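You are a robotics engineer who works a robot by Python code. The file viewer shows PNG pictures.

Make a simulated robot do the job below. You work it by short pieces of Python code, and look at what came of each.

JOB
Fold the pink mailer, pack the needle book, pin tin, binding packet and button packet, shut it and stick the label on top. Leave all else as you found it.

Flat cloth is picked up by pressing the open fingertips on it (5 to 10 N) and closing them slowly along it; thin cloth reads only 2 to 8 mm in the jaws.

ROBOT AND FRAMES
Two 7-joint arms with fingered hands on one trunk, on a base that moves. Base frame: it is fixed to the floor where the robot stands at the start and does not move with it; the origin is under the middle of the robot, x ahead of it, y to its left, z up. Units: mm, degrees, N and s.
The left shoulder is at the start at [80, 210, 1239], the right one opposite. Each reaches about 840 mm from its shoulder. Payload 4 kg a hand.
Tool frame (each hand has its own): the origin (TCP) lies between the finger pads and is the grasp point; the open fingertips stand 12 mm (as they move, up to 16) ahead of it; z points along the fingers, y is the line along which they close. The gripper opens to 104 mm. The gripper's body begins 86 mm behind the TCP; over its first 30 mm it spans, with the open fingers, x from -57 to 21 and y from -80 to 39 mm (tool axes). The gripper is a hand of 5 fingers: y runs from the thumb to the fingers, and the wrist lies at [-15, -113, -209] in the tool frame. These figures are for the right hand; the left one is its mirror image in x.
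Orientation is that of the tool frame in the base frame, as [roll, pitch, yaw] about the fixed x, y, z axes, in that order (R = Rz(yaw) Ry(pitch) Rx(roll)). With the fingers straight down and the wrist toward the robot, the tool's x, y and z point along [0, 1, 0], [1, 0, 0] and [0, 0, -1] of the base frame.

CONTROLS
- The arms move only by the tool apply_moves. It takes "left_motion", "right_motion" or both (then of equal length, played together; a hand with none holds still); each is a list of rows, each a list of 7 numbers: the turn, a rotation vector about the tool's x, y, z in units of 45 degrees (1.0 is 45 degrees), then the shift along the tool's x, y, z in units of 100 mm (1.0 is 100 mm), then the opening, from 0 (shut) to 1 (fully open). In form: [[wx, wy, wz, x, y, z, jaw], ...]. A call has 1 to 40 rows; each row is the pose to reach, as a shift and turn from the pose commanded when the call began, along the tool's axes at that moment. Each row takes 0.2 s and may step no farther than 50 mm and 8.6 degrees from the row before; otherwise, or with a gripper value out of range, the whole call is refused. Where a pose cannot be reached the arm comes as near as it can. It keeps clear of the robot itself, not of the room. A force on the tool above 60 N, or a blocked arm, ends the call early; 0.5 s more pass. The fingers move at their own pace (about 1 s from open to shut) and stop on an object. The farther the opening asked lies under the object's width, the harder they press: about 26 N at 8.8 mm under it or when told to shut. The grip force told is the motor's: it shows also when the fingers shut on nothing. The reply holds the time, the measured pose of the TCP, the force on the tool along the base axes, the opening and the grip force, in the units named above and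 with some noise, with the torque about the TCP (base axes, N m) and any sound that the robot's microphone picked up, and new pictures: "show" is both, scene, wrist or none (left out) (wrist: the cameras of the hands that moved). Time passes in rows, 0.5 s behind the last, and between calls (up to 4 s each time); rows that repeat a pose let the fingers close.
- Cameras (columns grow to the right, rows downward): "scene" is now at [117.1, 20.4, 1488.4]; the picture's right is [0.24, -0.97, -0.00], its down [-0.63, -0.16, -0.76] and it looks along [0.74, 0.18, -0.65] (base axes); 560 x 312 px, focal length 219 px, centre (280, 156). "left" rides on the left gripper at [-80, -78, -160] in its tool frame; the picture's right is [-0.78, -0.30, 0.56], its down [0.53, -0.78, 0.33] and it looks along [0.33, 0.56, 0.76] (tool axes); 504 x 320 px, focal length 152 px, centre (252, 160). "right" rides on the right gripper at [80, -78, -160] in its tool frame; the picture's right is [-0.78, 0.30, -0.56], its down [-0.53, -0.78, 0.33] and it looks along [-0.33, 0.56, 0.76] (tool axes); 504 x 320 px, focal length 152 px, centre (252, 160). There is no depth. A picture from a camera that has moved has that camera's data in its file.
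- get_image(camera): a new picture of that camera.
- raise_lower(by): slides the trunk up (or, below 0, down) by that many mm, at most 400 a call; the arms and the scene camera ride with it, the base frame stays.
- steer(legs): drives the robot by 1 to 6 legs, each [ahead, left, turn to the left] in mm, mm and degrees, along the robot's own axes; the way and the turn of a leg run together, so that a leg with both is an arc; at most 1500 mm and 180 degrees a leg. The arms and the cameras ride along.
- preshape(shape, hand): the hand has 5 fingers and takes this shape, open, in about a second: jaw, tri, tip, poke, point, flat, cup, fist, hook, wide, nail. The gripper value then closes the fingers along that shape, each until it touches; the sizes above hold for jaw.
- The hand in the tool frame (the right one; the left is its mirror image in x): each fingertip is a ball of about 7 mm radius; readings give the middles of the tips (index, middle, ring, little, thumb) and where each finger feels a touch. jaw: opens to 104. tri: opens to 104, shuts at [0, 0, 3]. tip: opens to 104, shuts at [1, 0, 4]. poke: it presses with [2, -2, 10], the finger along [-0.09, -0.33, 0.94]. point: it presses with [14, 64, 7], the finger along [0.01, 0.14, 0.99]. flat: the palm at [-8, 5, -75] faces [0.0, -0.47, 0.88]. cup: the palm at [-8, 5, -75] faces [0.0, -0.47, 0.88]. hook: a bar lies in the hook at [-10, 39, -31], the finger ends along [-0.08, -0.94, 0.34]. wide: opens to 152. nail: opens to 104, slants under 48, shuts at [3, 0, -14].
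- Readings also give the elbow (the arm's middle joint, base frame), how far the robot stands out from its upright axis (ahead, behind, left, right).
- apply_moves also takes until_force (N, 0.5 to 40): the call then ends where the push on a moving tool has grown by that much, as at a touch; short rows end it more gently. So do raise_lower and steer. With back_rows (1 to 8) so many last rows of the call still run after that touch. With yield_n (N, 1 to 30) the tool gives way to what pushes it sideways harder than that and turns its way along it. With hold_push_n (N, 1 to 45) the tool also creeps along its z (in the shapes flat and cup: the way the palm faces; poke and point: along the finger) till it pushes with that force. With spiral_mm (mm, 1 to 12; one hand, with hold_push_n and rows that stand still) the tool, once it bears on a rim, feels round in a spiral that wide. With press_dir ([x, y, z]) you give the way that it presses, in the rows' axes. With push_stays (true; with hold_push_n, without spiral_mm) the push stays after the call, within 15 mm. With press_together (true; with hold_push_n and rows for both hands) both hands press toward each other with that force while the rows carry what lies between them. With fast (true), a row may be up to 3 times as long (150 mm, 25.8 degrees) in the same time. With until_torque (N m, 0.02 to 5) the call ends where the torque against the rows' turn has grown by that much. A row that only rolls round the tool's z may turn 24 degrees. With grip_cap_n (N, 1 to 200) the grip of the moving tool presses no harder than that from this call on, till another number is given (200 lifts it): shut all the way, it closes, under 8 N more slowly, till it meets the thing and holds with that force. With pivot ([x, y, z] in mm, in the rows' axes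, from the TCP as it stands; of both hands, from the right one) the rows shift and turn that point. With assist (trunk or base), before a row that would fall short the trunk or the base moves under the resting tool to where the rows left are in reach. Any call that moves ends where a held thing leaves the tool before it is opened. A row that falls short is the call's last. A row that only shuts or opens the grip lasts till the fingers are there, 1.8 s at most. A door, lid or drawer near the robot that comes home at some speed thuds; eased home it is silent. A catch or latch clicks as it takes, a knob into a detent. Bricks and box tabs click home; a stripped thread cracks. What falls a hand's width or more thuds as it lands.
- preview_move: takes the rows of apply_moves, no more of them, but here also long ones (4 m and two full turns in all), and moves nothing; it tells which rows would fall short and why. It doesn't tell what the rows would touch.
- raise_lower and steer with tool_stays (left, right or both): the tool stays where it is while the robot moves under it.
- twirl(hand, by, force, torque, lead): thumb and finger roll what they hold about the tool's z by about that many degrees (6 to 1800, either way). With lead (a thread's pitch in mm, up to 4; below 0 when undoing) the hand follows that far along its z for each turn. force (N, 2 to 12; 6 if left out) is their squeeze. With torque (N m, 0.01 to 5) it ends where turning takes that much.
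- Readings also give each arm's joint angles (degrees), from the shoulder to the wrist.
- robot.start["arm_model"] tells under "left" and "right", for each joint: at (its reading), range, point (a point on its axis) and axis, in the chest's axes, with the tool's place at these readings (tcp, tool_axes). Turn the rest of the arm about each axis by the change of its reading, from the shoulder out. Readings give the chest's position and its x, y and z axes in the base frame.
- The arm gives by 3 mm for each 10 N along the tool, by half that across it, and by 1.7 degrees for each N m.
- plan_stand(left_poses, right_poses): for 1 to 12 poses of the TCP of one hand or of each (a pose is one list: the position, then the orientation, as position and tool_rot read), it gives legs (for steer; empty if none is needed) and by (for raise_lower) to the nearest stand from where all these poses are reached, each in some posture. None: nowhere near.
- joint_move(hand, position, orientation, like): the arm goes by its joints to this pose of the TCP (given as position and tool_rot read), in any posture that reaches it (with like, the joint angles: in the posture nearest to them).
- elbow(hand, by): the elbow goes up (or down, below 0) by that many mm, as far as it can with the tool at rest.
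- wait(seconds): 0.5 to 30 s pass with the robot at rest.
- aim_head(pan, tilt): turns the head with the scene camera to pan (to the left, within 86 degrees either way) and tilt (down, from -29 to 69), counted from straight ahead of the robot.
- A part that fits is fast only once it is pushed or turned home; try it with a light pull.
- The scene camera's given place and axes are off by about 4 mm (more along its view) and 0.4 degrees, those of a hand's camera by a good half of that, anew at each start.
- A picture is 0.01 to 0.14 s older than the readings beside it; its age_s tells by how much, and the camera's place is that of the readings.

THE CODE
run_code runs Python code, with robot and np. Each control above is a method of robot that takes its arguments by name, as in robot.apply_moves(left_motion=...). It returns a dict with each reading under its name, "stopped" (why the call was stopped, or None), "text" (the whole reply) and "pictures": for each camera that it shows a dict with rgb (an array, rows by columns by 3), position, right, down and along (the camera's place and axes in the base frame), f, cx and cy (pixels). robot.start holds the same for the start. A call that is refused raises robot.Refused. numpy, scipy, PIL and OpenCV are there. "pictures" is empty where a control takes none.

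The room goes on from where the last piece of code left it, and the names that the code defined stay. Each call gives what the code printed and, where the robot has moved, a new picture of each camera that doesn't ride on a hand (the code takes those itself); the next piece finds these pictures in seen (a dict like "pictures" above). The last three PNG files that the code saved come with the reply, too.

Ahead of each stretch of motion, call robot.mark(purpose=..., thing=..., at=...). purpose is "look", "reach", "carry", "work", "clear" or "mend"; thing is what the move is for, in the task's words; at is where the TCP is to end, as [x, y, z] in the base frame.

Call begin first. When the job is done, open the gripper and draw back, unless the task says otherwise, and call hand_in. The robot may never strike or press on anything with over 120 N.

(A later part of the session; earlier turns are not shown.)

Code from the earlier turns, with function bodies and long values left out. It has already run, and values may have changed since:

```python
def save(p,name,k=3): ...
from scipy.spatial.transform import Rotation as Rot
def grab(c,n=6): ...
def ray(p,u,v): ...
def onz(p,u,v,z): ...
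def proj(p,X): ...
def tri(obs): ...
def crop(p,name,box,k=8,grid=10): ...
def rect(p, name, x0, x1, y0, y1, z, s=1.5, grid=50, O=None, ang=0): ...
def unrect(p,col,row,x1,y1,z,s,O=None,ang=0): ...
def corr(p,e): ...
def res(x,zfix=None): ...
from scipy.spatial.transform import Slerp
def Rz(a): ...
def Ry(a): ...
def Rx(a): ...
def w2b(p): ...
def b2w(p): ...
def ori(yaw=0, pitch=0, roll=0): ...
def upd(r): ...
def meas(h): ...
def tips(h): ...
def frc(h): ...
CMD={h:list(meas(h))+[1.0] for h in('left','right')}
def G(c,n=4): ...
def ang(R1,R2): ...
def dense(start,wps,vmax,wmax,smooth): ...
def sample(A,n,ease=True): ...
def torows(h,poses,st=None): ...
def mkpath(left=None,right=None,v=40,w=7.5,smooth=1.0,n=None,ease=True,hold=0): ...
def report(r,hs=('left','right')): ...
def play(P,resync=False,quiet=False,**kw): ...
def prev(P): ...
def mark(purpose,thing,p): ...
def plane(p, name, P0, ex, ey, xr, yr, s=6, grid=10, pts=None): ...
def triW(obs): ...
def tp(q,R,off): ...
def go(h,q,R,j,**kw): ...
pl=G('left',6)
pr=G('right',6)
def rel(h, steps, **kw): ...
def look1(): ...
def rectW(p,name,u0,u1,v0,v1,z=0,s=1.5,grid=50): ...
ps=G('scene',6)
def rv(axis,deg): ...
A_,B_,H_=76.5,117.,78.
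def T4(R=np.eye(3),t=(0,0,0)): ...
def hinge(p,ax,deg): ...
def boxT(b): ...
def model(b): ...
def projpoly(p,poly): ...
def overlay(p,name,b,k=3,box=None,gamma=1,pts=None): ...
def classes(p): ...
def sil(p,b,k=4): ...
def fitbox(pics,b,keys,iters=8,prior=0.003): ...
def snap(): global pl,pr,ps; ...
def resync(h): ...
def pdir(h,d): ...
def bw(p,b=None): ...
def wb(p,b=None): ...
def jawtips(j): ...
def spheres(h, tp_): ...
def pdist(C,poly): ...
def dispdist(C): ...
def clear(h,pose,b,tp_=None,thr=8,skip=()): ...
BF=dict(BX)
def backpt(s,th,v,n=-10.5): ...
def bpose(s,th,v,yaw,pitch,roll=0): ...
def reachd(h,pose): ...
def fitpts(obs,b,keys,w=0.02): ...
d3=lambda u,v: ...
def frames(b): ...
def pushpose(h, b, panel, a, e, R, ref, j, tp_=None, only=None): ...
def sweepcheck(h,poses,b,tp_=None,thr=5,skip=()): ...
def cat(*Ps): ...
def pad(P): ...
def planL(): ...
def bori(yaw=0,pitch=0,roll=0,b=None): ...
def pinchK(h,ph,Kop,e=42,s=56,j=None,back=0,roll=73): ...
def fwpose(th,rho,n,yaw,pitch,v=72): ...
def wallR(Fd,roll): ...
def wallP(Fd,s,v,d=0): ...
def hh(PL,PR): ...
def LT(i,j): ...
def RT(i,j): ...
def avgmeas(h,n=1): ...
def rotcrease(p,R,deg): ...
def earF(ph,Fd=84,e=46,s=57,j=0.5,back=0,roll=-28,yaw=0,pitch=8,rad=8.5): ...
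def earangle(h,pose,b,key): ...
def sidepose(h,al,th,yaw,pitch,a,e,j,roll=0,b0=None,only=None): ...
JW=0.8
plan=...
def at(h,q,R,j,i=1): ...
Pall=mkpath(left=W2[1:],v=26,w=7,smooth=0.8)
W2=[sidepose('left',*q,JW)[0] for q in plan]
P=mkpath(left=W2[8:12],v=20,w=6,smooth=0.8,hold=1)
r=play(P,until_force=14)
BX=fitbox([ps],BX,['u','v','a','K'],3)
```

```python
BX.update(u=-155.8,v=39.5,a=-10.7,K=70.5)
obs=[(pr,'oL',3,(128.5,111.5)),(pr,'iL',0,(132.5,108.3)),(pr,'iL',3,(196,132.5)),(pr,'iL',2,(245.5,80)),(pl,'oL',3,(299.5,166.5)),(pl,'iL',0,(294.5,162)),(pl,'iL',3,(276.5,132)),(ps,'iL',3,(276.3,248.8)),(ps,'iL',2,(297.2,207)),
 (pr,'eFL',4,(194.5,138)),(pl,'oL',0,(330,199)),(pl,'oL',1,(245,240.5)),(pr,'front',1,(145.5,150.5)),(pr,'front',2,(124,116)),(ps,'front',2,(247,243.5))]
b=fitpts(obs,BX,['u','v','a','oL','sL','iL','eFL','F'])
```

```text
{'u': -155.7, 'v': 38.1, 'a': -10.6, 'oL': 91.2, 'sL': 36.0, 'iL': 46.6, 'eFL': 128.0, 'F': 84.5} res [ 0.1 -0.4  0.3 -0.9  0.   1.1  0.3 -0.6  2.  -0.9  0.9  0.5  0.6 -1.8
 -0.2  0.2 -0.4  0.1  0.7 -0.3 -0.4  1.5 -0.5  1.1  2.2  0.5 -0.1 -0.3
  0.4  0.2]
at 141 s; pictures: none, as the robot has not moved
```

```python
BX.update({k:b[k] for k in('oL','sL','iL','eFL','F')}); BX.update(u=-155.7,v=38.8,a=-10.6); BF.update(u=-155.7,v=38.8,a=-10.6)
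def lowerto(h,b,panel,q,R,j,i=1,gap=0,only=('index','middle','ring','little')):
    # put finger i over q=(u,v) and lower the hand till the fingers touch the panel
    poly=model(b)[panel]; N,C,r=spheres(h,jawtips(j)); k=[n for n,x in enumerate(N) if x.startswith(only)]
    for z in np.arange(150,10,-0.25):
        x=at(h,[q[0],q[1],z],R,j,i); d=pdist(x[0]+C[k]@R.T,poly)-1-r[k]
        if d.min()<gap: return x,N[k[d.argmin()]]
def TB(h,x): return np.array([wb(x[0]+x[1]@(LT if h=='left' else RT)(i,x[2]),BF) for i in range(5)])
print(TB('left',CMD['left']).round(1), clear('left',CMD['left'],BX,thr=3))
bE=dict(BX); bE.update(oL=88,sL=36,iL=44,eFL=95)
WA=[]
for q,yaw,pitch in(((-6,67),-86,25),((-24,66),-70,23),((-36,64),-50,21),((-30,60),-36,20),((-8,57),-32,20)):
    x,w=lowerto('left',bE,'iL',q,bori(yaw,pitch),JW); WA.append(x); T=TB('left',x)
    print(q,w,'idx',T[0].round(),'ring',T[2].round(),'th',T[4].round(),clear('left',x,bE,thr=6,skip=('iL',)))
P=mkpath(left=WA,v=22,w=7,smooth=0.8); sweepcheck('left',P['left'],bE,thr=6,skip=('iL',)); hh(P['left'],[CMD['right']]*len(P['left'])); prev(P)
for roll in(73,62,52):
  for ph,bk in((80,14),(80,0),(120,0),(170,0)):
    x=pinchK('right',ph,70.5,back=0,roll=roll,e=44,s=55); b2=dict(BX);b2['eKR']=ph
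    if bk: x=(x[0]+Rz(BF['a'])@np.array([0,-bk,0.]),x[1],x[2]+.1)
    print(roll,ph,round(x[2],2),TB('right',x)[[0,3,4]].round().tolist(),clear('right',x,b2,thr=12,skip=('eKR',)),round(reachd('right',x)))
```

```text
[[-15.9  64.9  96.5]
 [  1.1  63.7  96.3]
 [ 17.8  64.3 100.6]
 [ 32.7  73.1 116.1]
 [ -8.9 153.8  58.8]] {'indextip>iL': 0, 'middletip>iL': -1}
(-6, 67) middletip idx [-23.  67. 103.] ring [ 11.  69. 106.] th [-23. 155.  63.] {}
(-24, 66) indextip idx [-40.  61. 104.] ring [ -8.  72. 107.] th [-65. 147.  67.] {}
(-36, 64) indextip idx [-50.  54. 105.] ring [-23.  75. 109.] th [-103.  127.   72.] {}
(-30, 60) indextip idx [-41.  47. 107.] ring [-20.  74. 110.] th [-111.  105.   75.] {}
(-8, 57) indextip idx [-18.  43. 107.] ring [  1.  71. 111.] th [-92.  96.  75.] {'thumbtip>front': -2}
left 11 rows; near: {'thumbtip>front': (-2, 10)}
hand to hand (65, 10, 'camera', 'camera')
11 rows: every row is in reach
left fingertips at the last pose, as now bent (base frame): [[589.0, 413.0, 957.0], [590.0, 430.0, 957.0], [588.0, 447.0, 961.0], [584.0, 462.0, 976.0], [497.0, 419.0, 926.0]]
73 80 0.46 [[113.0, -144.0, 65.0], [110.0, -176.0, 24.0], [51.0, -147.0, 66.0]] {'wrist>disp': -8} 381
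73 80 0.36 [[108.0, -130.0, 66.0], [105.0, -161.0, 25.0], [56.0, -132.0, 66.0]] {'indextip>back': 9, 'indextip>dR': 10, 'wrist>disp': -7} 380
73 120 0.38 [[108.0, -99.0, 66.0], [105.0, -130.0, 25.0], [54.0, -102.0, 66.0]] {'index>back': 6, 'indextip>back': -1, 'middletip>back': 4, 'ringtip>back': 8, 'index>lid': 8, 'indextip>lid': 1, 'index>dR': 7, 'indextip>dR': 4, 'wrist>disp': 10} 379
73 170 0.13 [[107.0, -70.0, 60.0], [105.0, -100.0, 19.0], [78.0, -73.0, 58.0]] {'index>back': 8, 'indextip>back': 0, 'middletip>back': 4, 'ringtip>back': 9, 'thumbtip>back': 8, 'index>lid': 9, 'indextip>lid': 6, 'index>dR': 11, 'palm>dR': 2} 395
62 80 0.46 [[113.0, -143.0, 65.0], [110.0, -182.0, 31.0], [51.0, -147.0, 66.0]] {} 358
62 80 0.36 [[108.0, -129.0, 65.0], [106.0, -168.0, 31.0], [56.0, -132.0, 66.0]] {'indextip>back': 8, 'indextip>dR': 11} 357
62 120 0.38 [[108.0, -98.0, 66.0], [106.0, -137.0, 31.0], [54.0, -102.0, 66.0]] {'index>back': 6, 'indextip>back': 0, 'middletip>back': 3, 'ringtip>back': 8, 'index>lid': 7, 'indextip>lid': 2, 'index>dR': 3, 'indextip>dR': 4, 'palm>dR': 2} 358
62 170 0.13 [[107.0, -69.0, 60.0], [105.0, -107.0, 25.0], [78.0, -73.0, 58.0]] {'index>back': 8, 'indextip>back': 0, 'middletip>back': 4, 'ringtip>back': 8, 'littletip>back': 11, 'thumbtip>back': 8, 'index>lid': 8, 'indextip>lid': 7, 'index>dR': 7, 'palm>dR': -11} 374
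52 80 0.46 [[113.0, -142.0, 64.0], [111.0, -187.0, 37.0], [51.0, -147.0, 66.0]] {} 341
52 80 0.36 [[108.0, -128.0, 64.0], [106.0, -172.0, 37.0], [56.0, -132.0, 66.0]] {'indextip>back': 8, 'index>dR': 11, 'indextip>dR': 11} 341
52 120 0.38 [[108.0, -97.0, 65.0], [106.0, -141.0, 38.0], [54.0, -102.0, 66.0]] {'index>back': 6, 'indextip>back': 0, 'middletip>back': 3, 'ringtip>back': 8, 'index>lid': 6, 'indextip>lid': 2, 'index>dR': -7, 'indextip>dR': 4, 'middle>dR': 7, 'palm>dR': -9} 343
52 170 0.13 [[107.0, -69.0, 59.0], [106.0, -111.0, 31.0], [78.0, -73.0, 58.0]] {'index>back': 7, 'indextip>back': 1, 'middletip>back': 4, 'ringtip>back': 7, 'littletip>back': 9, 'thumbtip>back': 8, 'index>lid': 8, 'indextip>lid': 6, 'index>dR': 3, 'middle>dR': 6, 'ring>dR': 12, 'palm>dR': -10} 361
at 141 s; pictures: scene
```

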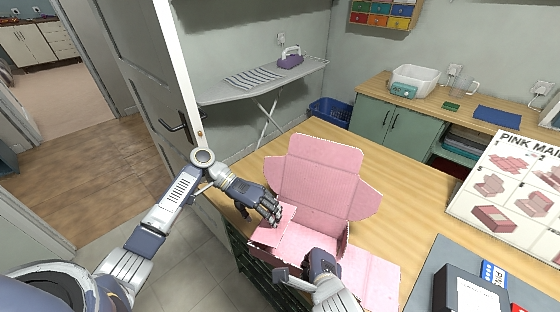

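```python
WA=[]
for q,yaw,pitch in(((-6,68),-86,25),((-24,67),-70,24),((-38,65),-50,24),((-30,61),-36,25),((-7,58),-32,26)):
    x,w=lowerto('left',bE,'iL',q,bori(yaw,pitch),JW); WA.append(x); T=TB('left',x)
    print(q,w,'idx',T[0].round(),'ring',T[2].round(),'th',T[4].round(),clear('left',x,bE,thr=6,skip=('iL',)))
# thumb just on the wall
T=TB('left',WA[-1]); need=-76.5-(T[4,2]-1.5)/np.tan(np.radians(84.5))-8.5; d=need-T[4,0]; print('shift',d)
WA[-1]=(WA[-1][0]+Rz(BF['a'])@np.array([d,0,0]),WA[-1][1],JW)
P=mkpath(left=WA,v=22,w=7,smooth=0.8); sweepcheck('left',P['left'],bE,thr=6,skip=('iL',))
mark('mend','pink mailer: back the front wall with the thumb',WA[-1][0])
r=play(P)
snap()
print(np.array([wb(t,BF) for t in tips('left')]).round(1))
BX.update(oL=88,sL=36,iL=44,eFL=95,eKL=95)
overlay(ps,'a.png',BX,6,(200,150,400,300),pts=list(tips('left'))+list(tips('right')))
overlay(pl,'b.png',BX,3)
overlay(pr,'c.png',BX,8,(100,40,270,170))
```

```text
(-6, 68) middletip idx [-23.  68. 102.] ring [ 11.  70. 106.] th [-23. 156.  62.] {}
(-24, 67) indextip idx [-40.  62. 103.] ring [ -8.  73. 107.] th [-65. 148.  65.] {}
(-38, 65) indextip idx [-52.  55. 105.] ring [-26.  76. 109.] th [-104.  127.   67.] {}
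(-30, 61) indextip idx [-41.  48. 106.] ring [-21.  75. 110.] th [-108.  104.   66.] {}
(-7, 58) indextip idx [-17.  44. 107.] ring [  1.  73. 111.] th [-88.  95.  66.] {'thumb>front': 6, 'thumbtip>front': -5}
shift -3.4403503529663055
left 11 rows; near: {'thumbtip>front': (-2, 10)}
t 143.9 stopped: None
  left p [-197.9  122.3   90.4] err [-1.7  1.9 -0.1] aerr 1.1 F [-1.   0.7  1.3] T [-0.02 -0.01 -0.03] w 82.2 g 0.1 q [ 84. -20. -51. 124.  45. -93. -70.] elb [-535.   78.  111.]
  right p [-242.     6.    50.3] err [ 0.3 -0.1  2.8] aerr 0.3 F [ 0.5  0.7 11.3] T [-0.09 -0.04  0.16] w 0.1 g 26.2 q [-14.  -6. -34. 121. -25. -78.  57.] elb [-551. -251.   91.]
  > left_touch: [[-7.7, 47.8, 9.2], -, -, -, -]
  > right_still pressing with: 12
  > right_touch: [[7.2, 1.1, 2.7], [-10.7, 0.2, 4.2], [-27.3, -1.3, 0.9], [-42.6, -3.4, -11.9], [-0.2, -2.2, 2.0]]
  > left joints allow a turn about the tool's z of: [280.0, -150.0]
[[-20.8  44.  106.3]
 [-12.   59.8 106.7]
 [ -5.2  74.  109.8]
 [ -2.   89.4 124.2]
 [-93.1  98.3  64.8]]
at 144 s; pictures: scene, a.png, b.png, c.png
```

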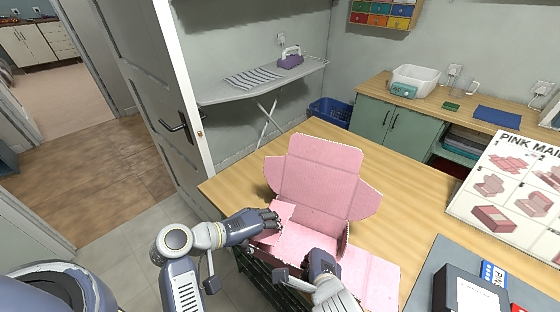

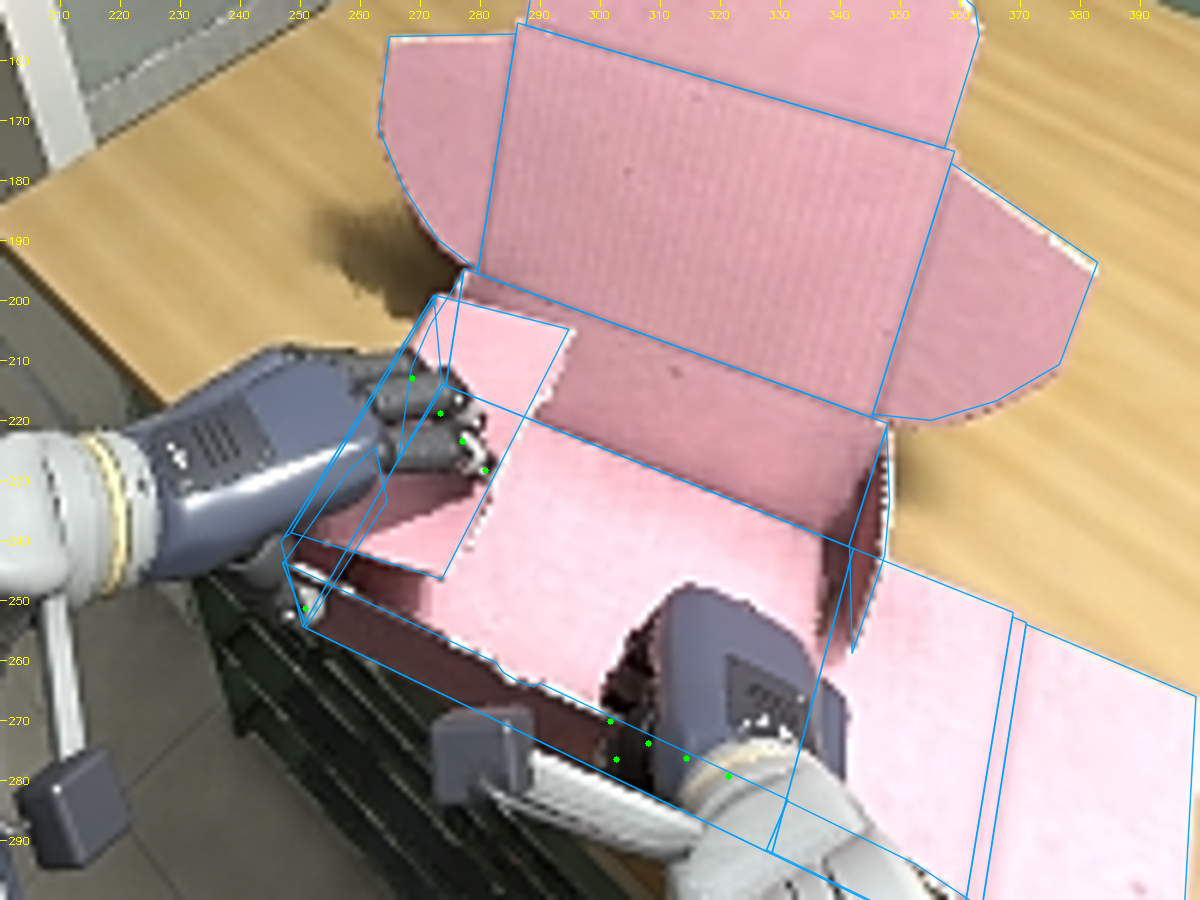

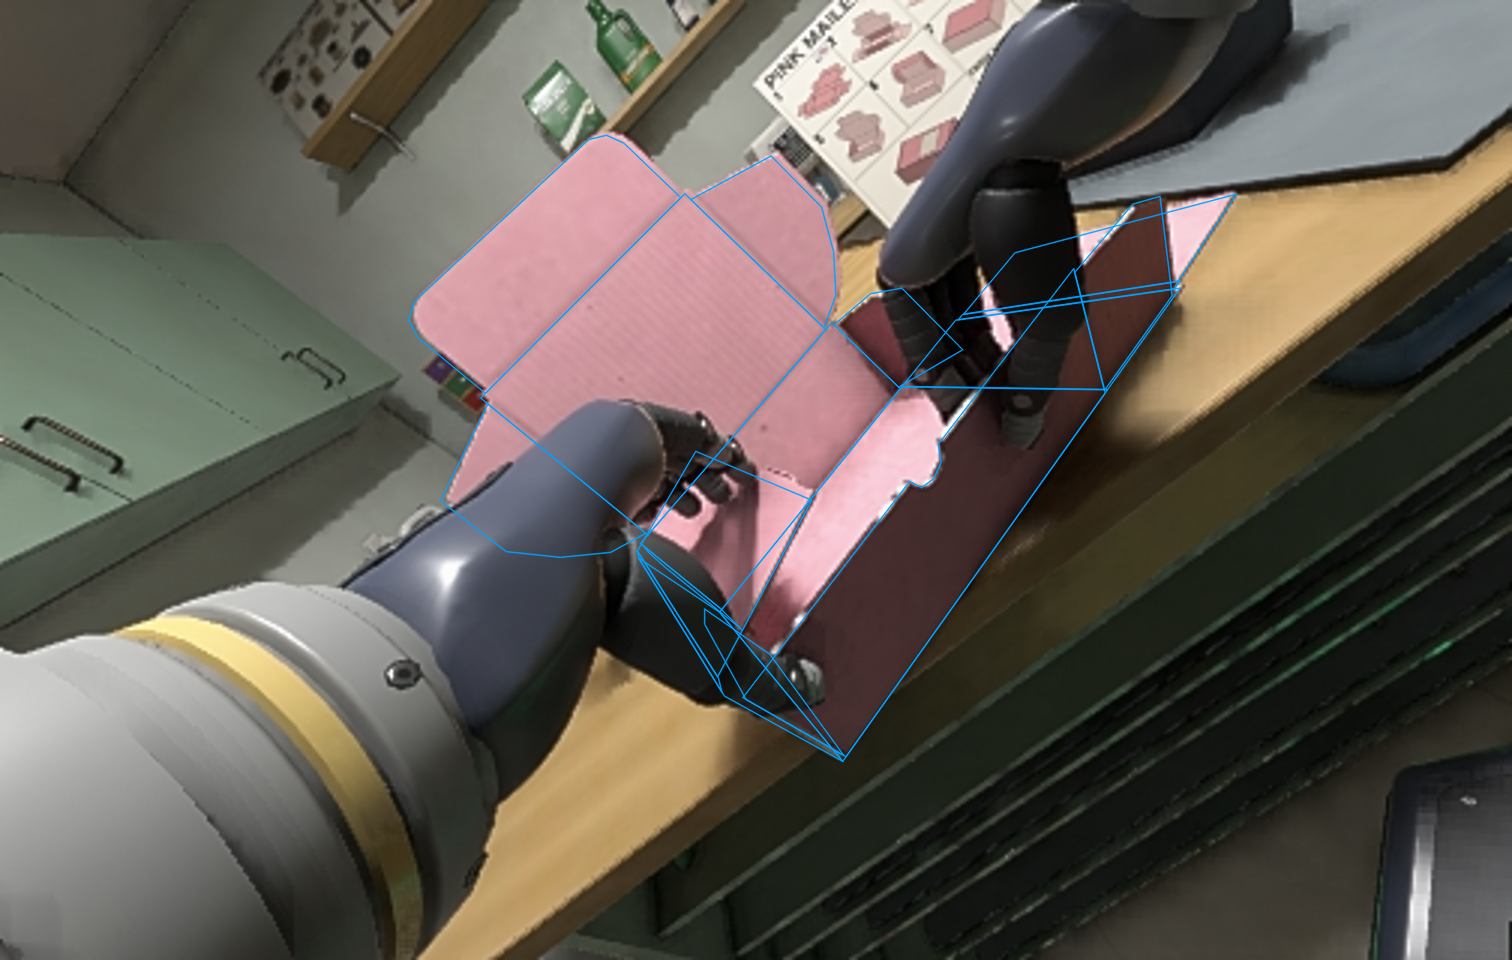

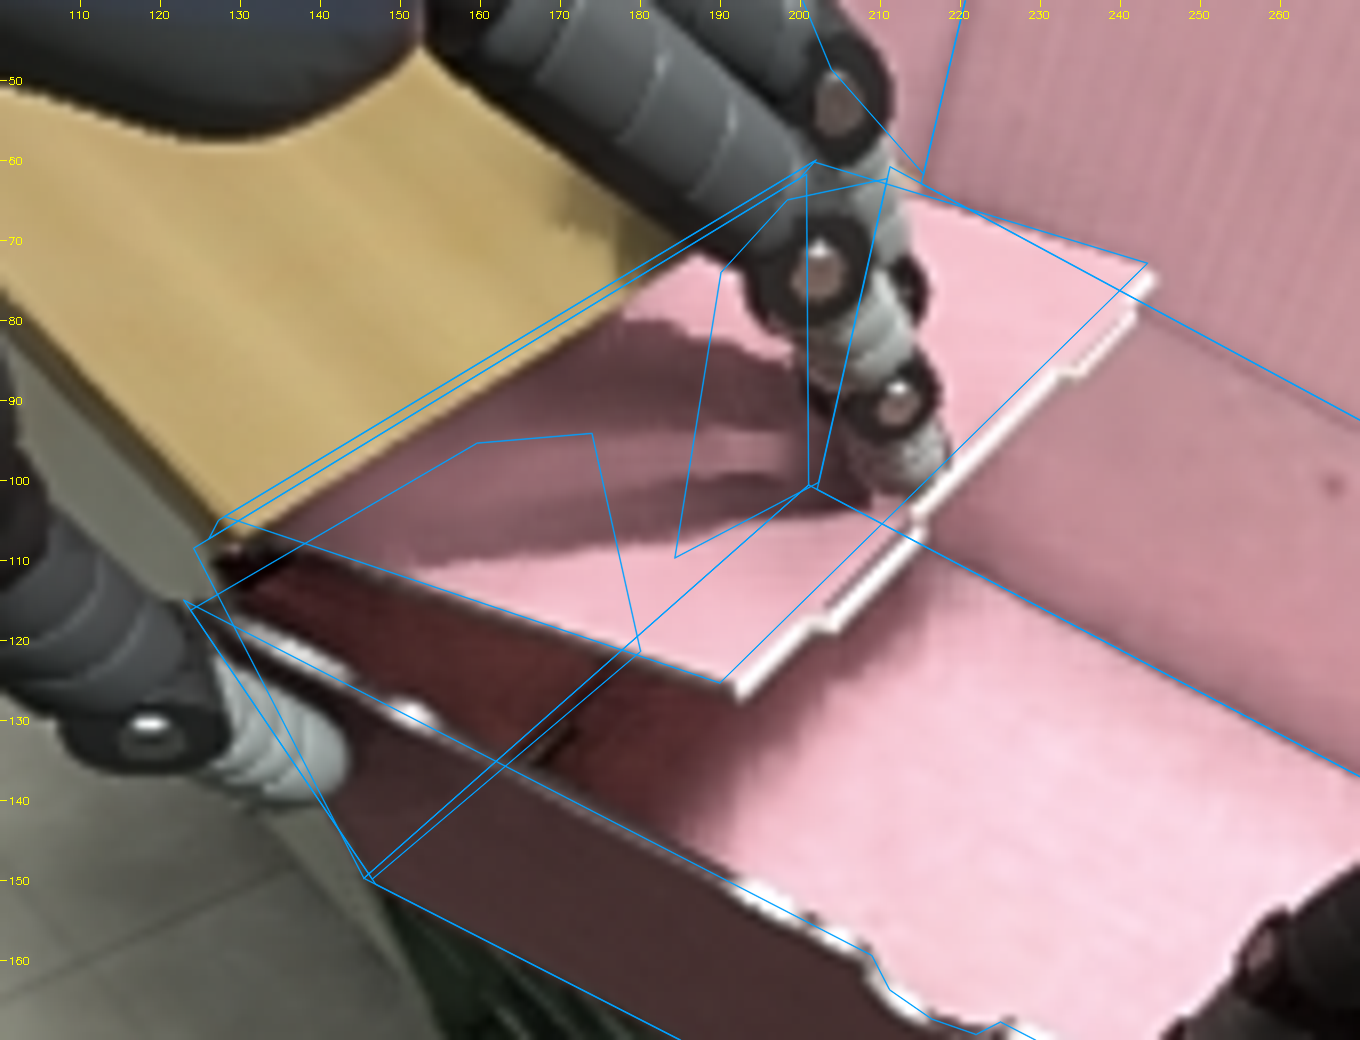

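```python
resync('right')
p0,R0,_=CMD['right']
def kearP(Kd,s,e,v):
    k=np.radians(Kd); return bw([A_+s*np.cos(k)-e*np.sin(k),v,1.5+s*np.sin(k)+e*np.cos(k)],BF)
RE=bori(88,0)
g=kearP(70.5,48,50,-119)
sl=Slerp([0,1],Rot.from_matrix([R0,RE]))
wr=[(p0+[0,0,5],R0,0.22),(p0+[-2,-3,42],sl(0.08).as_matrix(),0.4),(bw([-45,-85,122],BF),sl(0.45).as_matrix(),0.42),(g+[-6,0,52],RE,0.42),(g+[0,0,2],RE,0.36)]
P=mkpath(right=wr,v=36,w=8,smooth=1.2)
b=dict(BX); b['eKR']=80
sweepcheck('right',P['right'][1:],b,thr=10); hh([CMD['left']]*len(P['right']),P['right']); r=prev(P)
print(TB('right',wr[-1]).round())
for x in P['right'][:4]: print(wb(x[0],BF).round(1),round(x[2],2))
```

```text
right 14 rows; near: {'thumbtip>front': (9, 0), 'littletip>back': (7, 13), 'littletip>lid': (7, 13)}
hand to hand (76, 2, 'indextip', 'index')
15 rows: every row is in reach
right fingertips at the last pose, as now bent (base frame): [[720.0, 309.0, 910.0], [735.0, 318.0, 909.0], [750.0, 325.0, 913.0], [764.0, 331.0, 926.0], [732.0, 302.0, 910.0]]
[[  40.  -93.   62.]
 [  57.  -94.   61.]
 [  74.  -93.   65.]
 [  89.  -94.   80.]
 [  44. -145.   63.]]
[-78.8 -47.8  49.1] 0.11
[-79.3 -49.3  66.5] 0.29
[-76.6 -54.3  89.2] 0.39
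[-68.6 -62.2  98.9] 0.41
at 144 s; pictures: scene
```

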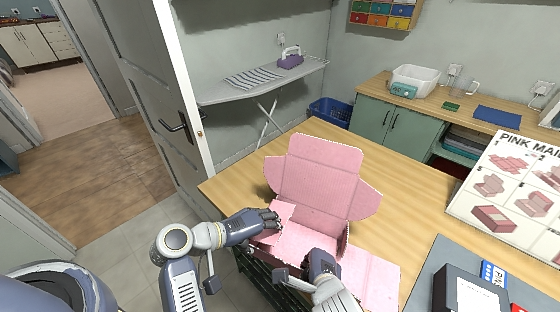

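```python
g=kearP(70.5,47,54,-119)
wr=[(p0+[-2,-3,46],sl(0.08).as_matrix(),0.4),(bw([-45,-85,124],BF),sl(0.45).as_matrix(),0.42),(g+[-6,0,54],RE,0.42),(g+[0,0,3],RE,0.36)]
CMD['right'][2]=0.2
P=mkpath(right=wr,v=36,w=8,smooth=1.2); P['right']=[[p0,R0,0.2]]+P['right']
sweepcheck('right',P['right'][1:],b,thr=10)
mark('reach','pink mailer: back right ear, to hold the back wall upright',wr[-1][0])
r=play(P)
snap()
print(np.array([wb(t,BF) for t in tips('right')]).round(1))
BX=fitbox([ps],BX,['u','v','a','K','F'],3)
overlay(ps,'a.png',BX,5,(200,120,430,312),pts=list(tips('left'))+list(tips('right')))
overlay(pl,'b.png',BX,3)
overlay(pr,'c.png',BX,3)
```

```text
right 14 rows; near: {'thumbtip>front': (9, 0)}
t 148.5 stopped: None
  left p [-195.5  121.8   90.3] err [ 0.7  1.4 -0.2] aerr 1.1 F [-0.   0.4  1.6] T [-0.01 -0.04  0.01] w 76.6 g 0.5 q [ 84. -20. -51. 124.  45. -93. -70.] elb [-534.   77.  112.]
  right p [-138.   -86.6   62.5] err [-1.  -0.8 -5.8] aerr 0.9 F [1.1 0.2 0.5] T [0.   0.   0.01] w 37.5 g 0.1 q [  10.   26.  -19.   94.   43. -100.  -53.] elb [-391. -255.  109.]
  > left_touch: [[-7.1, 45.1, 10.0], -, -, -, [3.4, -40.3, 6.3]]
  > right joints allow a turn about the tool's z of: [260.0, -150.0]
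[[  35.8  -93.8   57.6]
 [  52.5  -94.4   56.1]
 [  68.1  -94.9   59.8]
 [  83.7  -93.3   71.9]
 [  39.1 -147.    58.2]]
{'u': -153.6, 'v': 37.5, 'a': -10.9, 'K': 72.6, 'F': 84.5} rms 0.0786
at 149 s; pictures: scene, a.png, b.png, c.png
```

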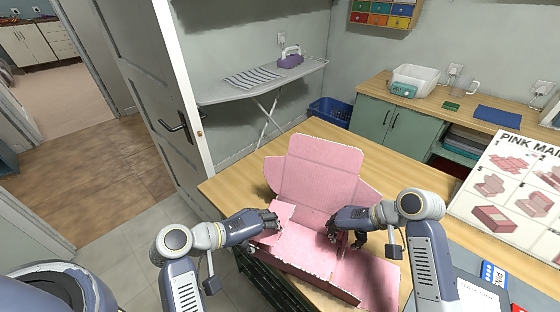

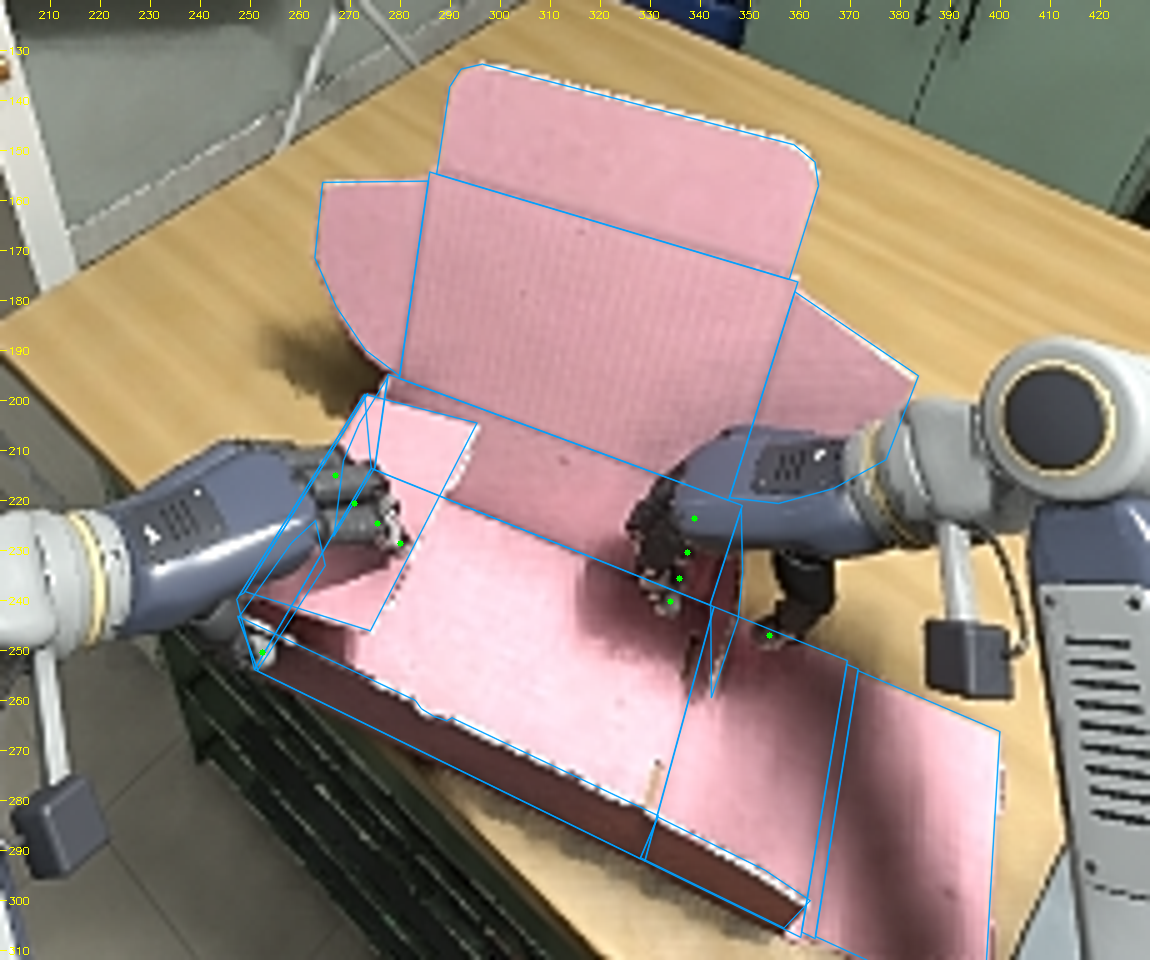

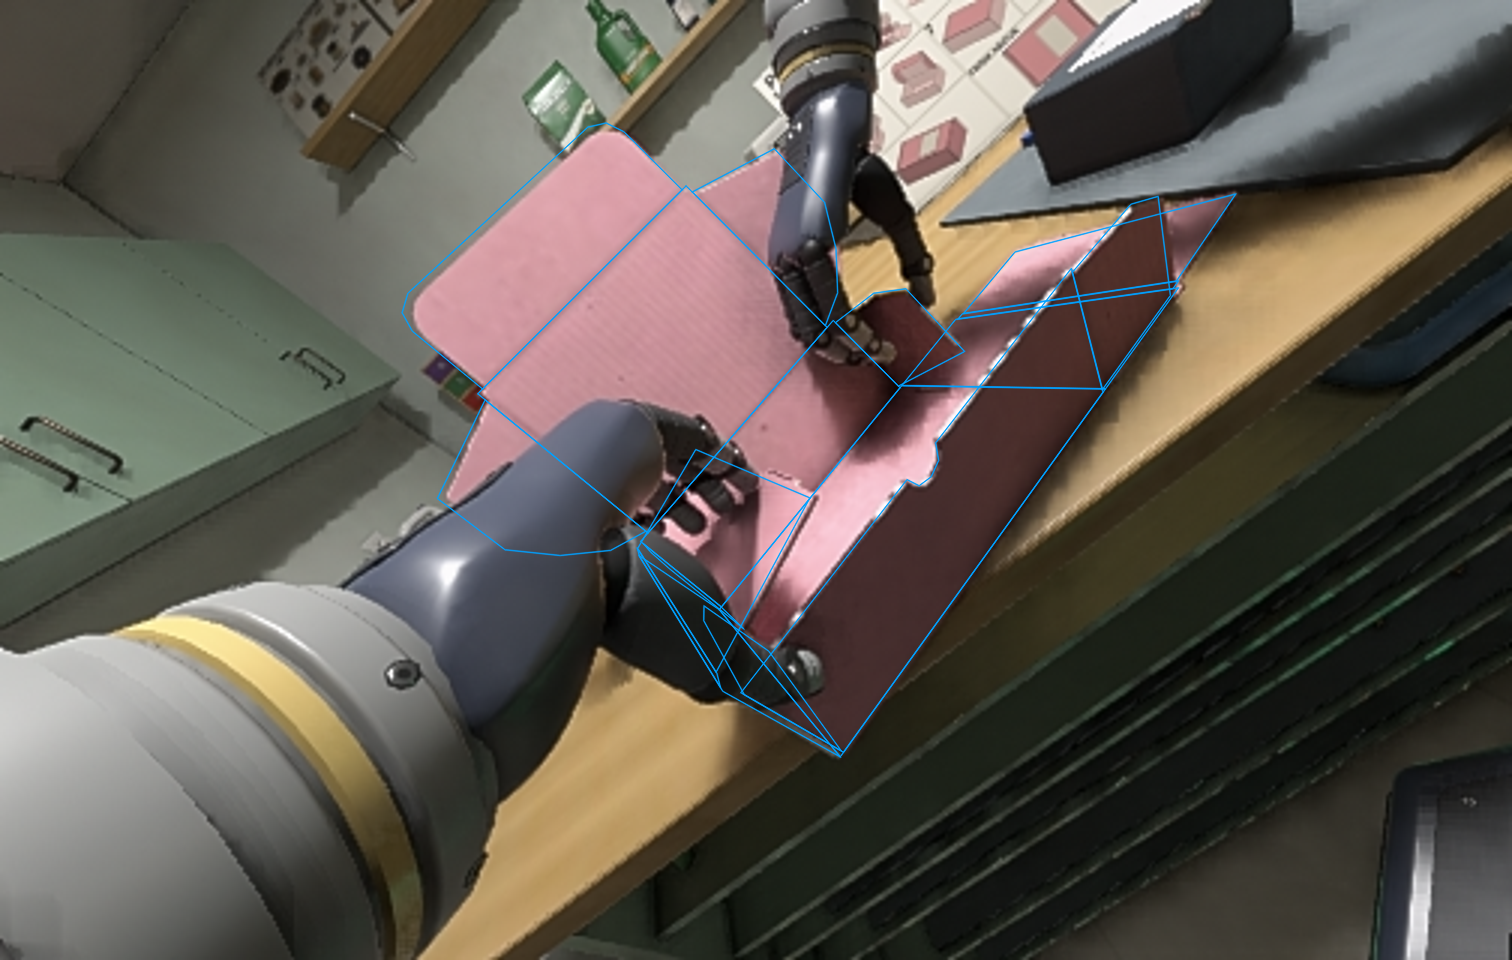

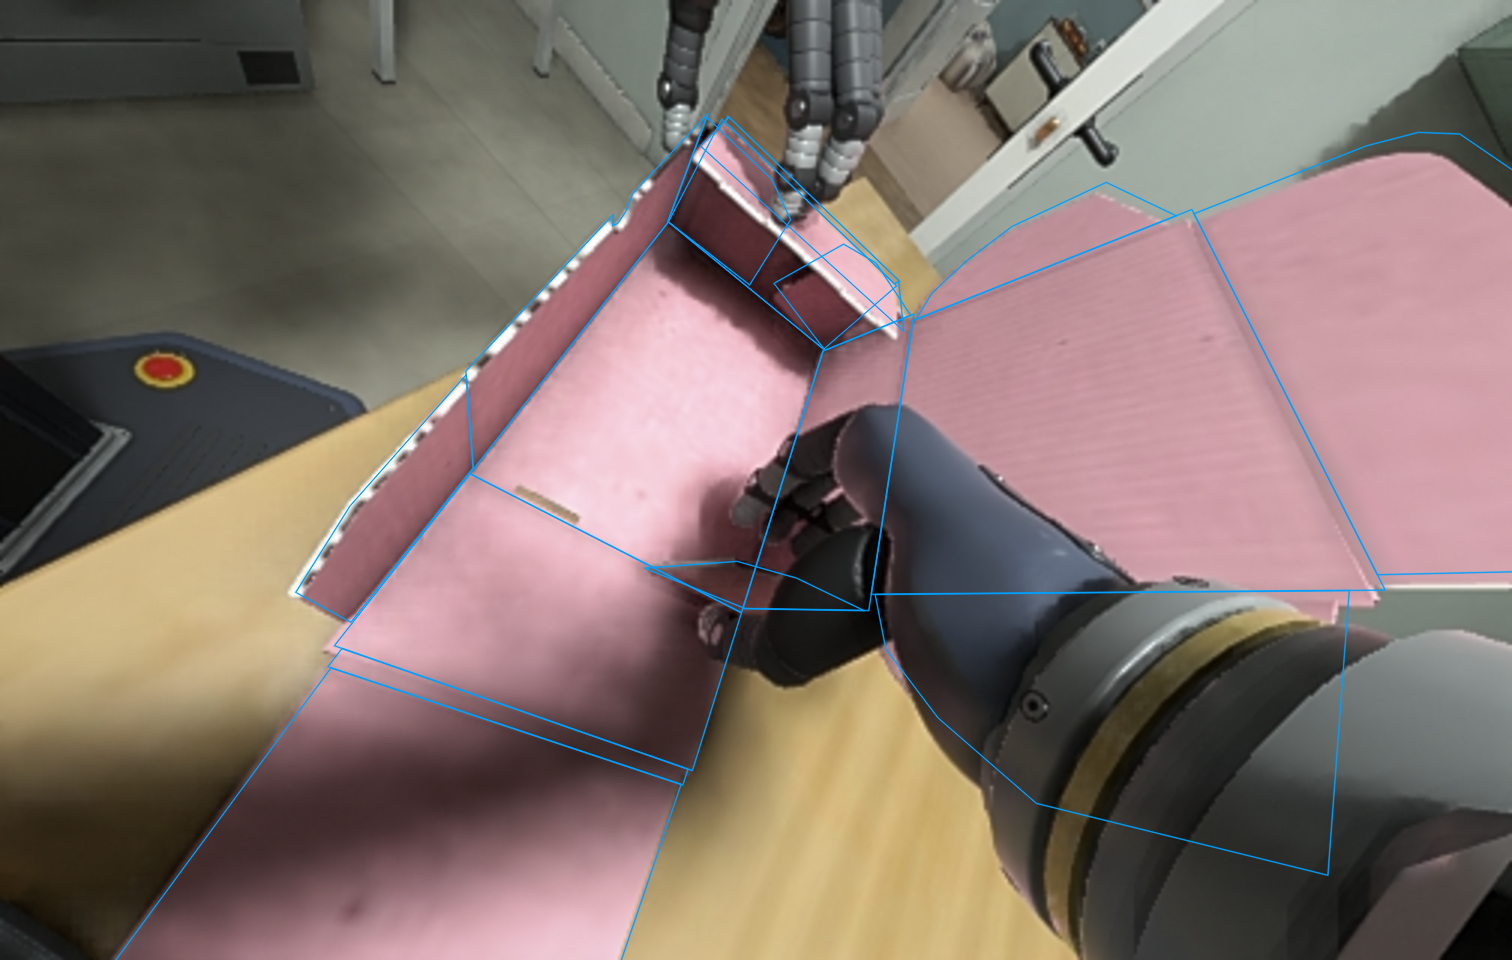

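```python
BX.update(u=-155,v=38.5,a=-10.8,K=70.8); BF.update(u=-155,v=38.5,a=-10.8)
CMD['right'][0]=CMD['right'][0]+np.array([-0.5,-0.5,-5.6])
p0,R0,_=CMD['right']
def rotback(p,R,deg):
    o=bw([A_,0,1.5],BF); M=Rz(BF['a'])@Ry(-deg)@Rz(-BF['a']); return o+M@(p-o),M@R
x=list(rotback(p0,R0,17.5))+[0.0]
b=dict(BX);b['K']=88;b['eKR']=85
print(clear('right',x,b,thr=10,skip=('eKR',))); hh([CMD['left']],[x])
mark('work','pink mailer: hold the back wall upright',x[0])
P={'right':[[p0,R0,0.0]]+[list(rotback(p0,R0,d))+[0.0] for d in(2,6.5,11.5,15.5,17.5,17.5)]}
prev(P)
r=play(P,grip_cap_n=200)
snap()
BX['K']=88;BX['eKR']=85
BX=fitbox([ps],BX,['u','v','a','K','F'],3)
overlay(ps,'a.png',BX,5,(200,110,430,312),pts=list(tips('left'))+list(tips('right')))
overlay(pl,'b.png',BX,3)
overlay(pr,'c.png',BX,3)
```

```text
{}
hand to hand (120, 0, 'indextip', 'index')
7 rows: every row is in reach
right fingertips at the last pose, as now bent (base frame): [[694.0, 317.0, 896.0], [708.0, 325.0, 901.0], [720.0, 333.0, 908.0], [729.0, 339.0, 925.0], [725.0, 274.0, 898.0]]
t 151.8 stopped: None
  left p [-196.1  121.9   89.5] err [ 0.1  1.5 -1. ] aerr 0.9 F [0.8 0.2 0.4] T [-0.04 -0.04  0.04] w 83.9 g 0.1 q [ 84. -20. -51. 124.  45. -93. -70.] elb [-535.   76.  111.]
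  right p [-154.4  -82.6   51.9] err [-0.9  0.6  2.7] aerr 1.0 F [2.6 2.1 0.6] T [-0.01 -0.04  0.14] w 0.0 g 26.3 q [ 11.  11. -22. 110.  31. -88. -63.] elb [-467. -243.   93.]
  > left_touch: [[-6.8, 46.7, 9.4], -, -, -, -]
  > right_touch: [[5.2, -2.4, 3.4], [-11.0, -2.0, 2.1], [-27.8, -1.7, -0.1], [-42.5, -1.1, -12.1], [-0.5, -5.1, 2.1]]
  > right joints allow a turn about the tool's z of: [140.0, -190.0]
{'u': -144.1, 'v': 34.9, 'a': -13.7, 'K': 90.6, 'F': 83.0} rms 0.0780
at 152 s; pictures: scene, a.png, b.png, c.png
```

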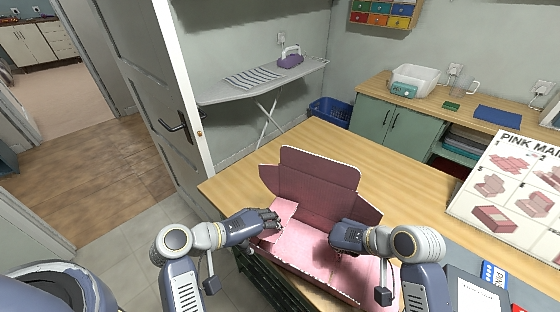

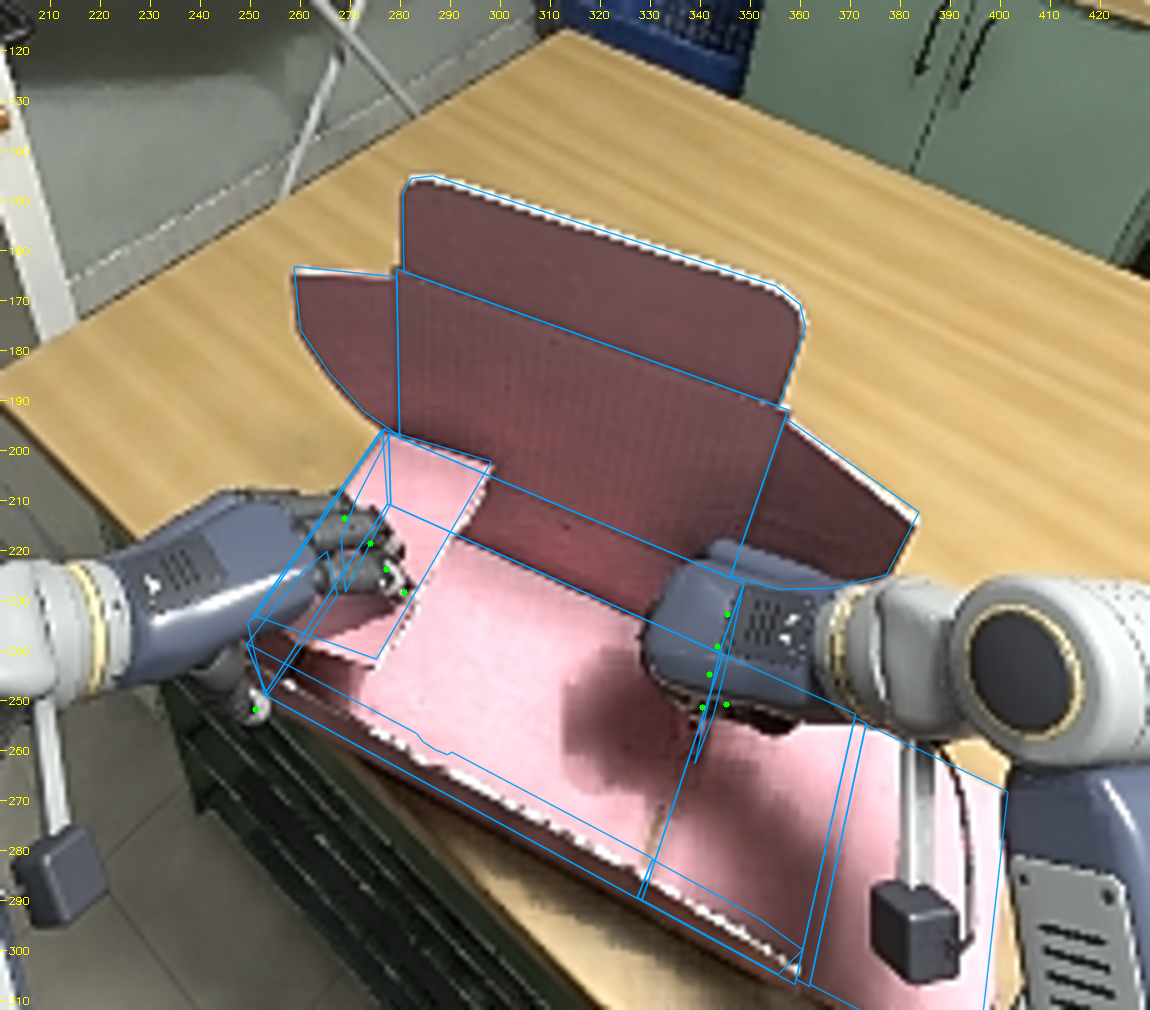

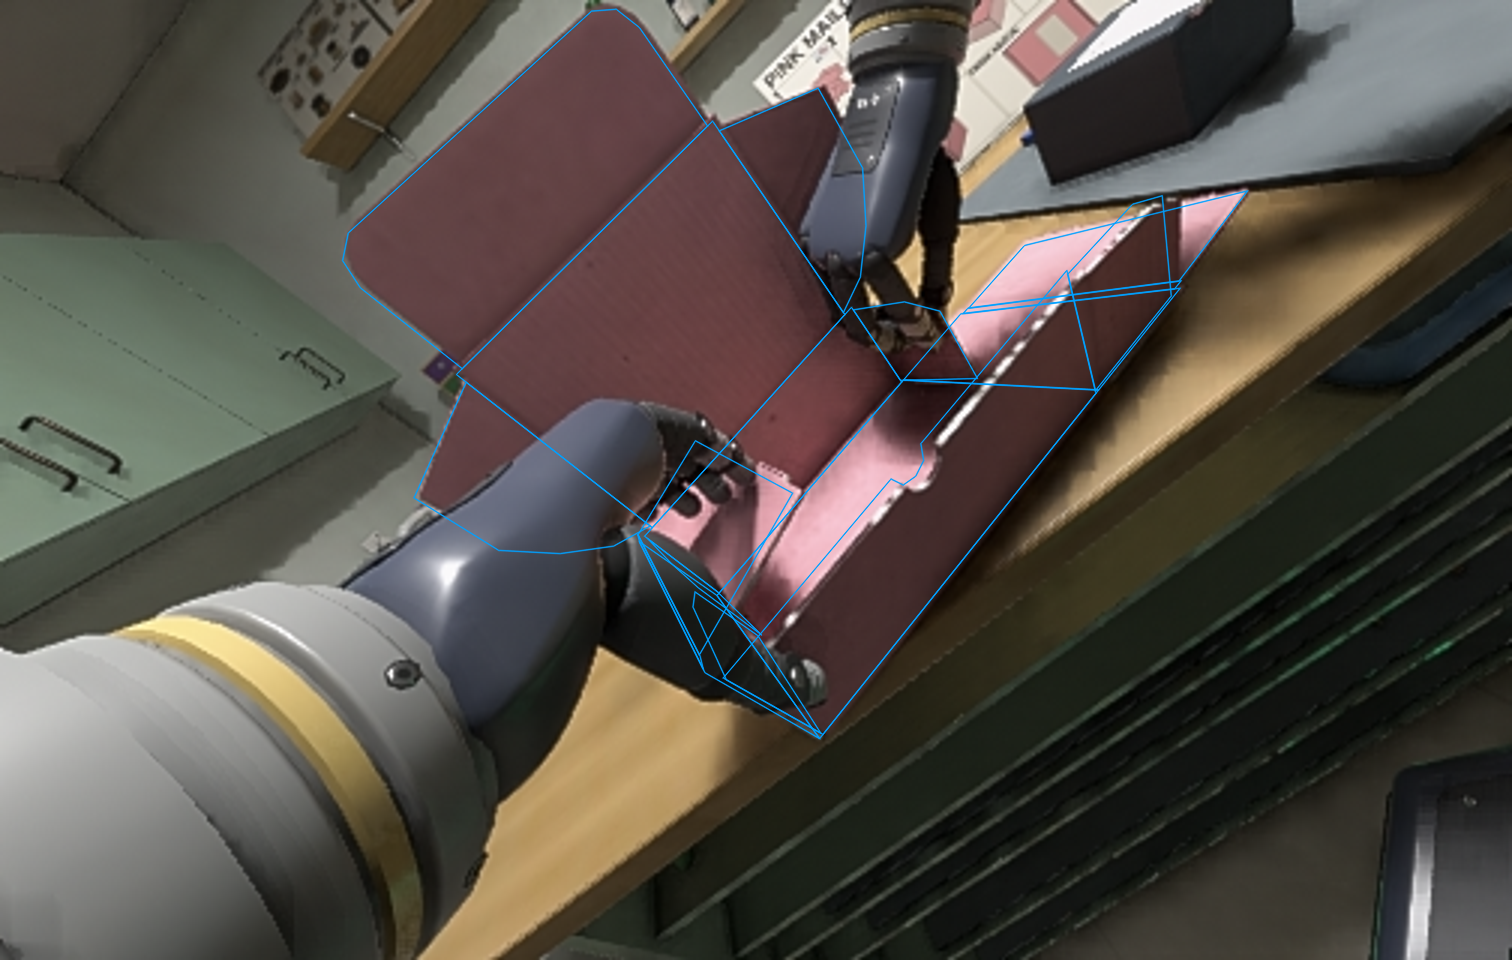

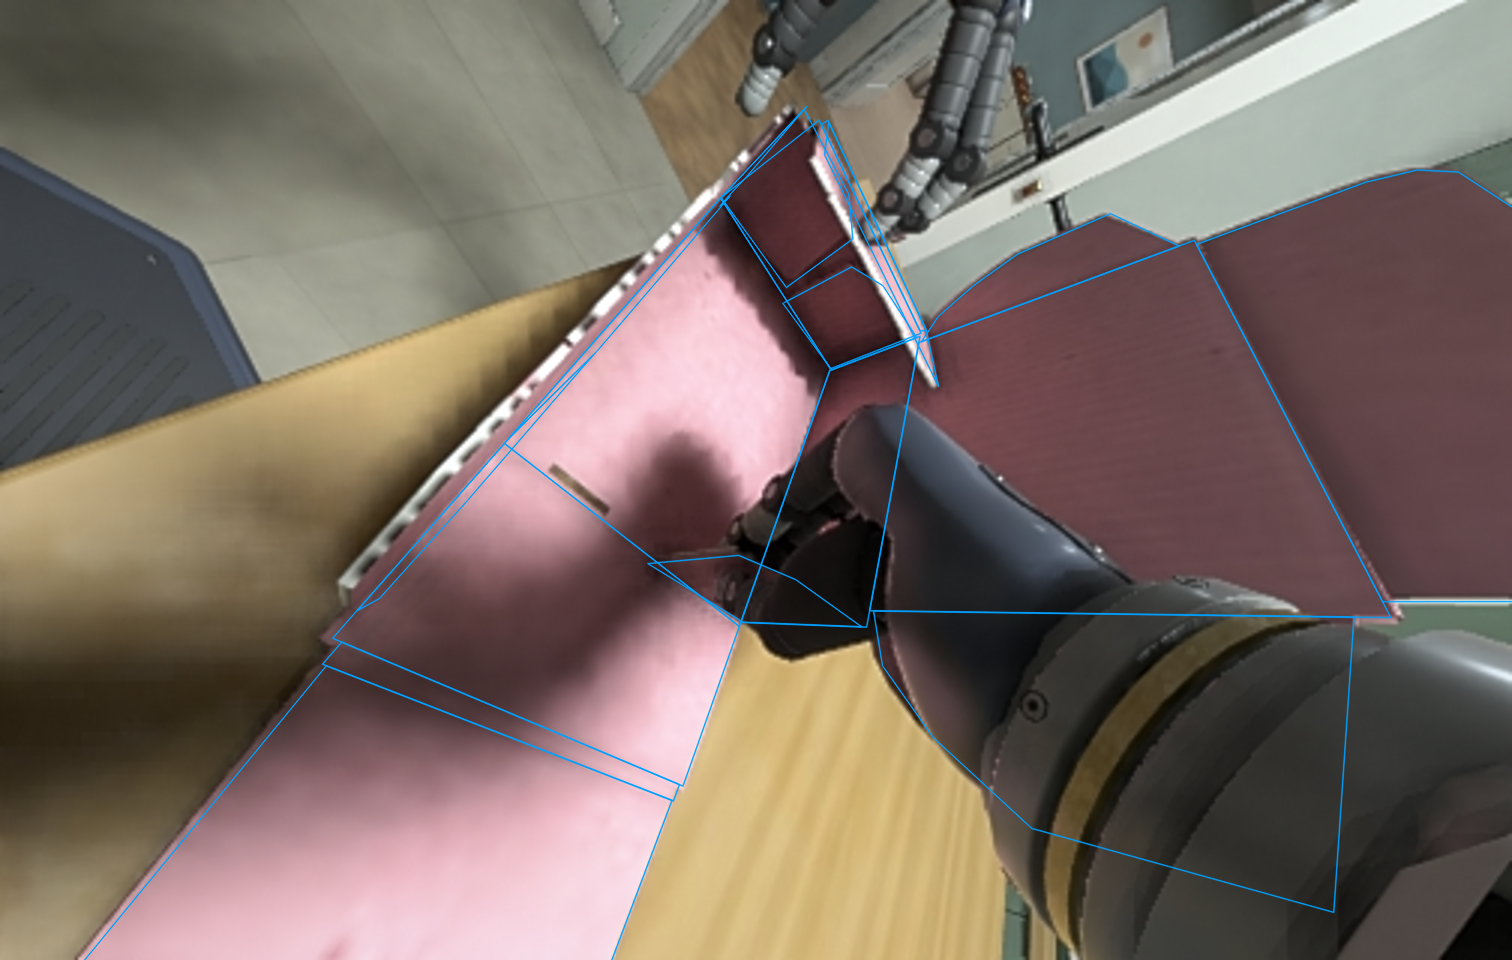

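```python
p0,R0,_=CMD['right']
r=play({'right':[[p0+[0,0,-d],R0,0.0] for d in(2,3,3,3)]},hold_push_n=16,press_dir=pdir('right',[0,0,-1]),push_stays=True)
snap()
BX['F']=75
BX=fitbox([ps,pr],BX,['u','v','a','K','F'],4)
print(np.array([wb(t,BX) for t in tips('left')]).round(1))
overlay(ps,'a.png',BX,8,(230,170,380,300),pts=list(tips('left'))+list(tips('right')))
overlay(pl,'b.png',BX,7,(190,100,380,260))
overlay(pr,'c.png',BX,10,(210,15,340,150))
```

```text
t 153.0 stopped: None
  left p [-197.4  121.7   88.5] err [-1.2  1.3 -2. ] aerr 1.1 F [-0.2 -0.4  1.6] T [-0.06 -0.05  0.05] w 85.2 g 0.1 q [ 84. -20. -51. 124.  45. -93. -70.] elb [-535.   76.  111.]
  right p [-153.7  -80.6   47.2] err [-0.7  0.5  4.8] aerr 0.0 F [-0.1  2.4 16.6] T [-0.15 -0.05  0.12] w 0.0 g 25.8 q [ 11.  10. -22. 109.  31. -87. -64.] elb [-473. -241.   89.]
  > left_mean force: [-0.05, 0.15, 1.26]
  > left_touch: [[-7.3, 46.4, 10.4], -, -, -, -]
  > right_mean force: [-1.01, 2.18, 17.59]
  > right_still pressing with: 16
  > right_touch: [[5.9, -1.9, 3.8], [-11.8, -2.2, 2.1], [-28.3, -1.4, 0.0], [-43.4, -0.9, -11.8], [-0.3, -5.2, 1.8]]
  > right joints allow a turn about the tool's z of: [140.0, -190.0]
{'u': -144.5, 'v': 36.0, 'a': -14.1, 'K': 90.0, 'F': 78.3} rms 0.0857
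[[ -35.3   43.   103.6]
 [ -26.8   57.9  104.2]
 [ -19.2   72.7  107.7]
 [ -19.    88.4  120.9]
 [-111.1   91.4   63. ]]
at 153 s; pictures: scene, a.png, b.png, c.png
```

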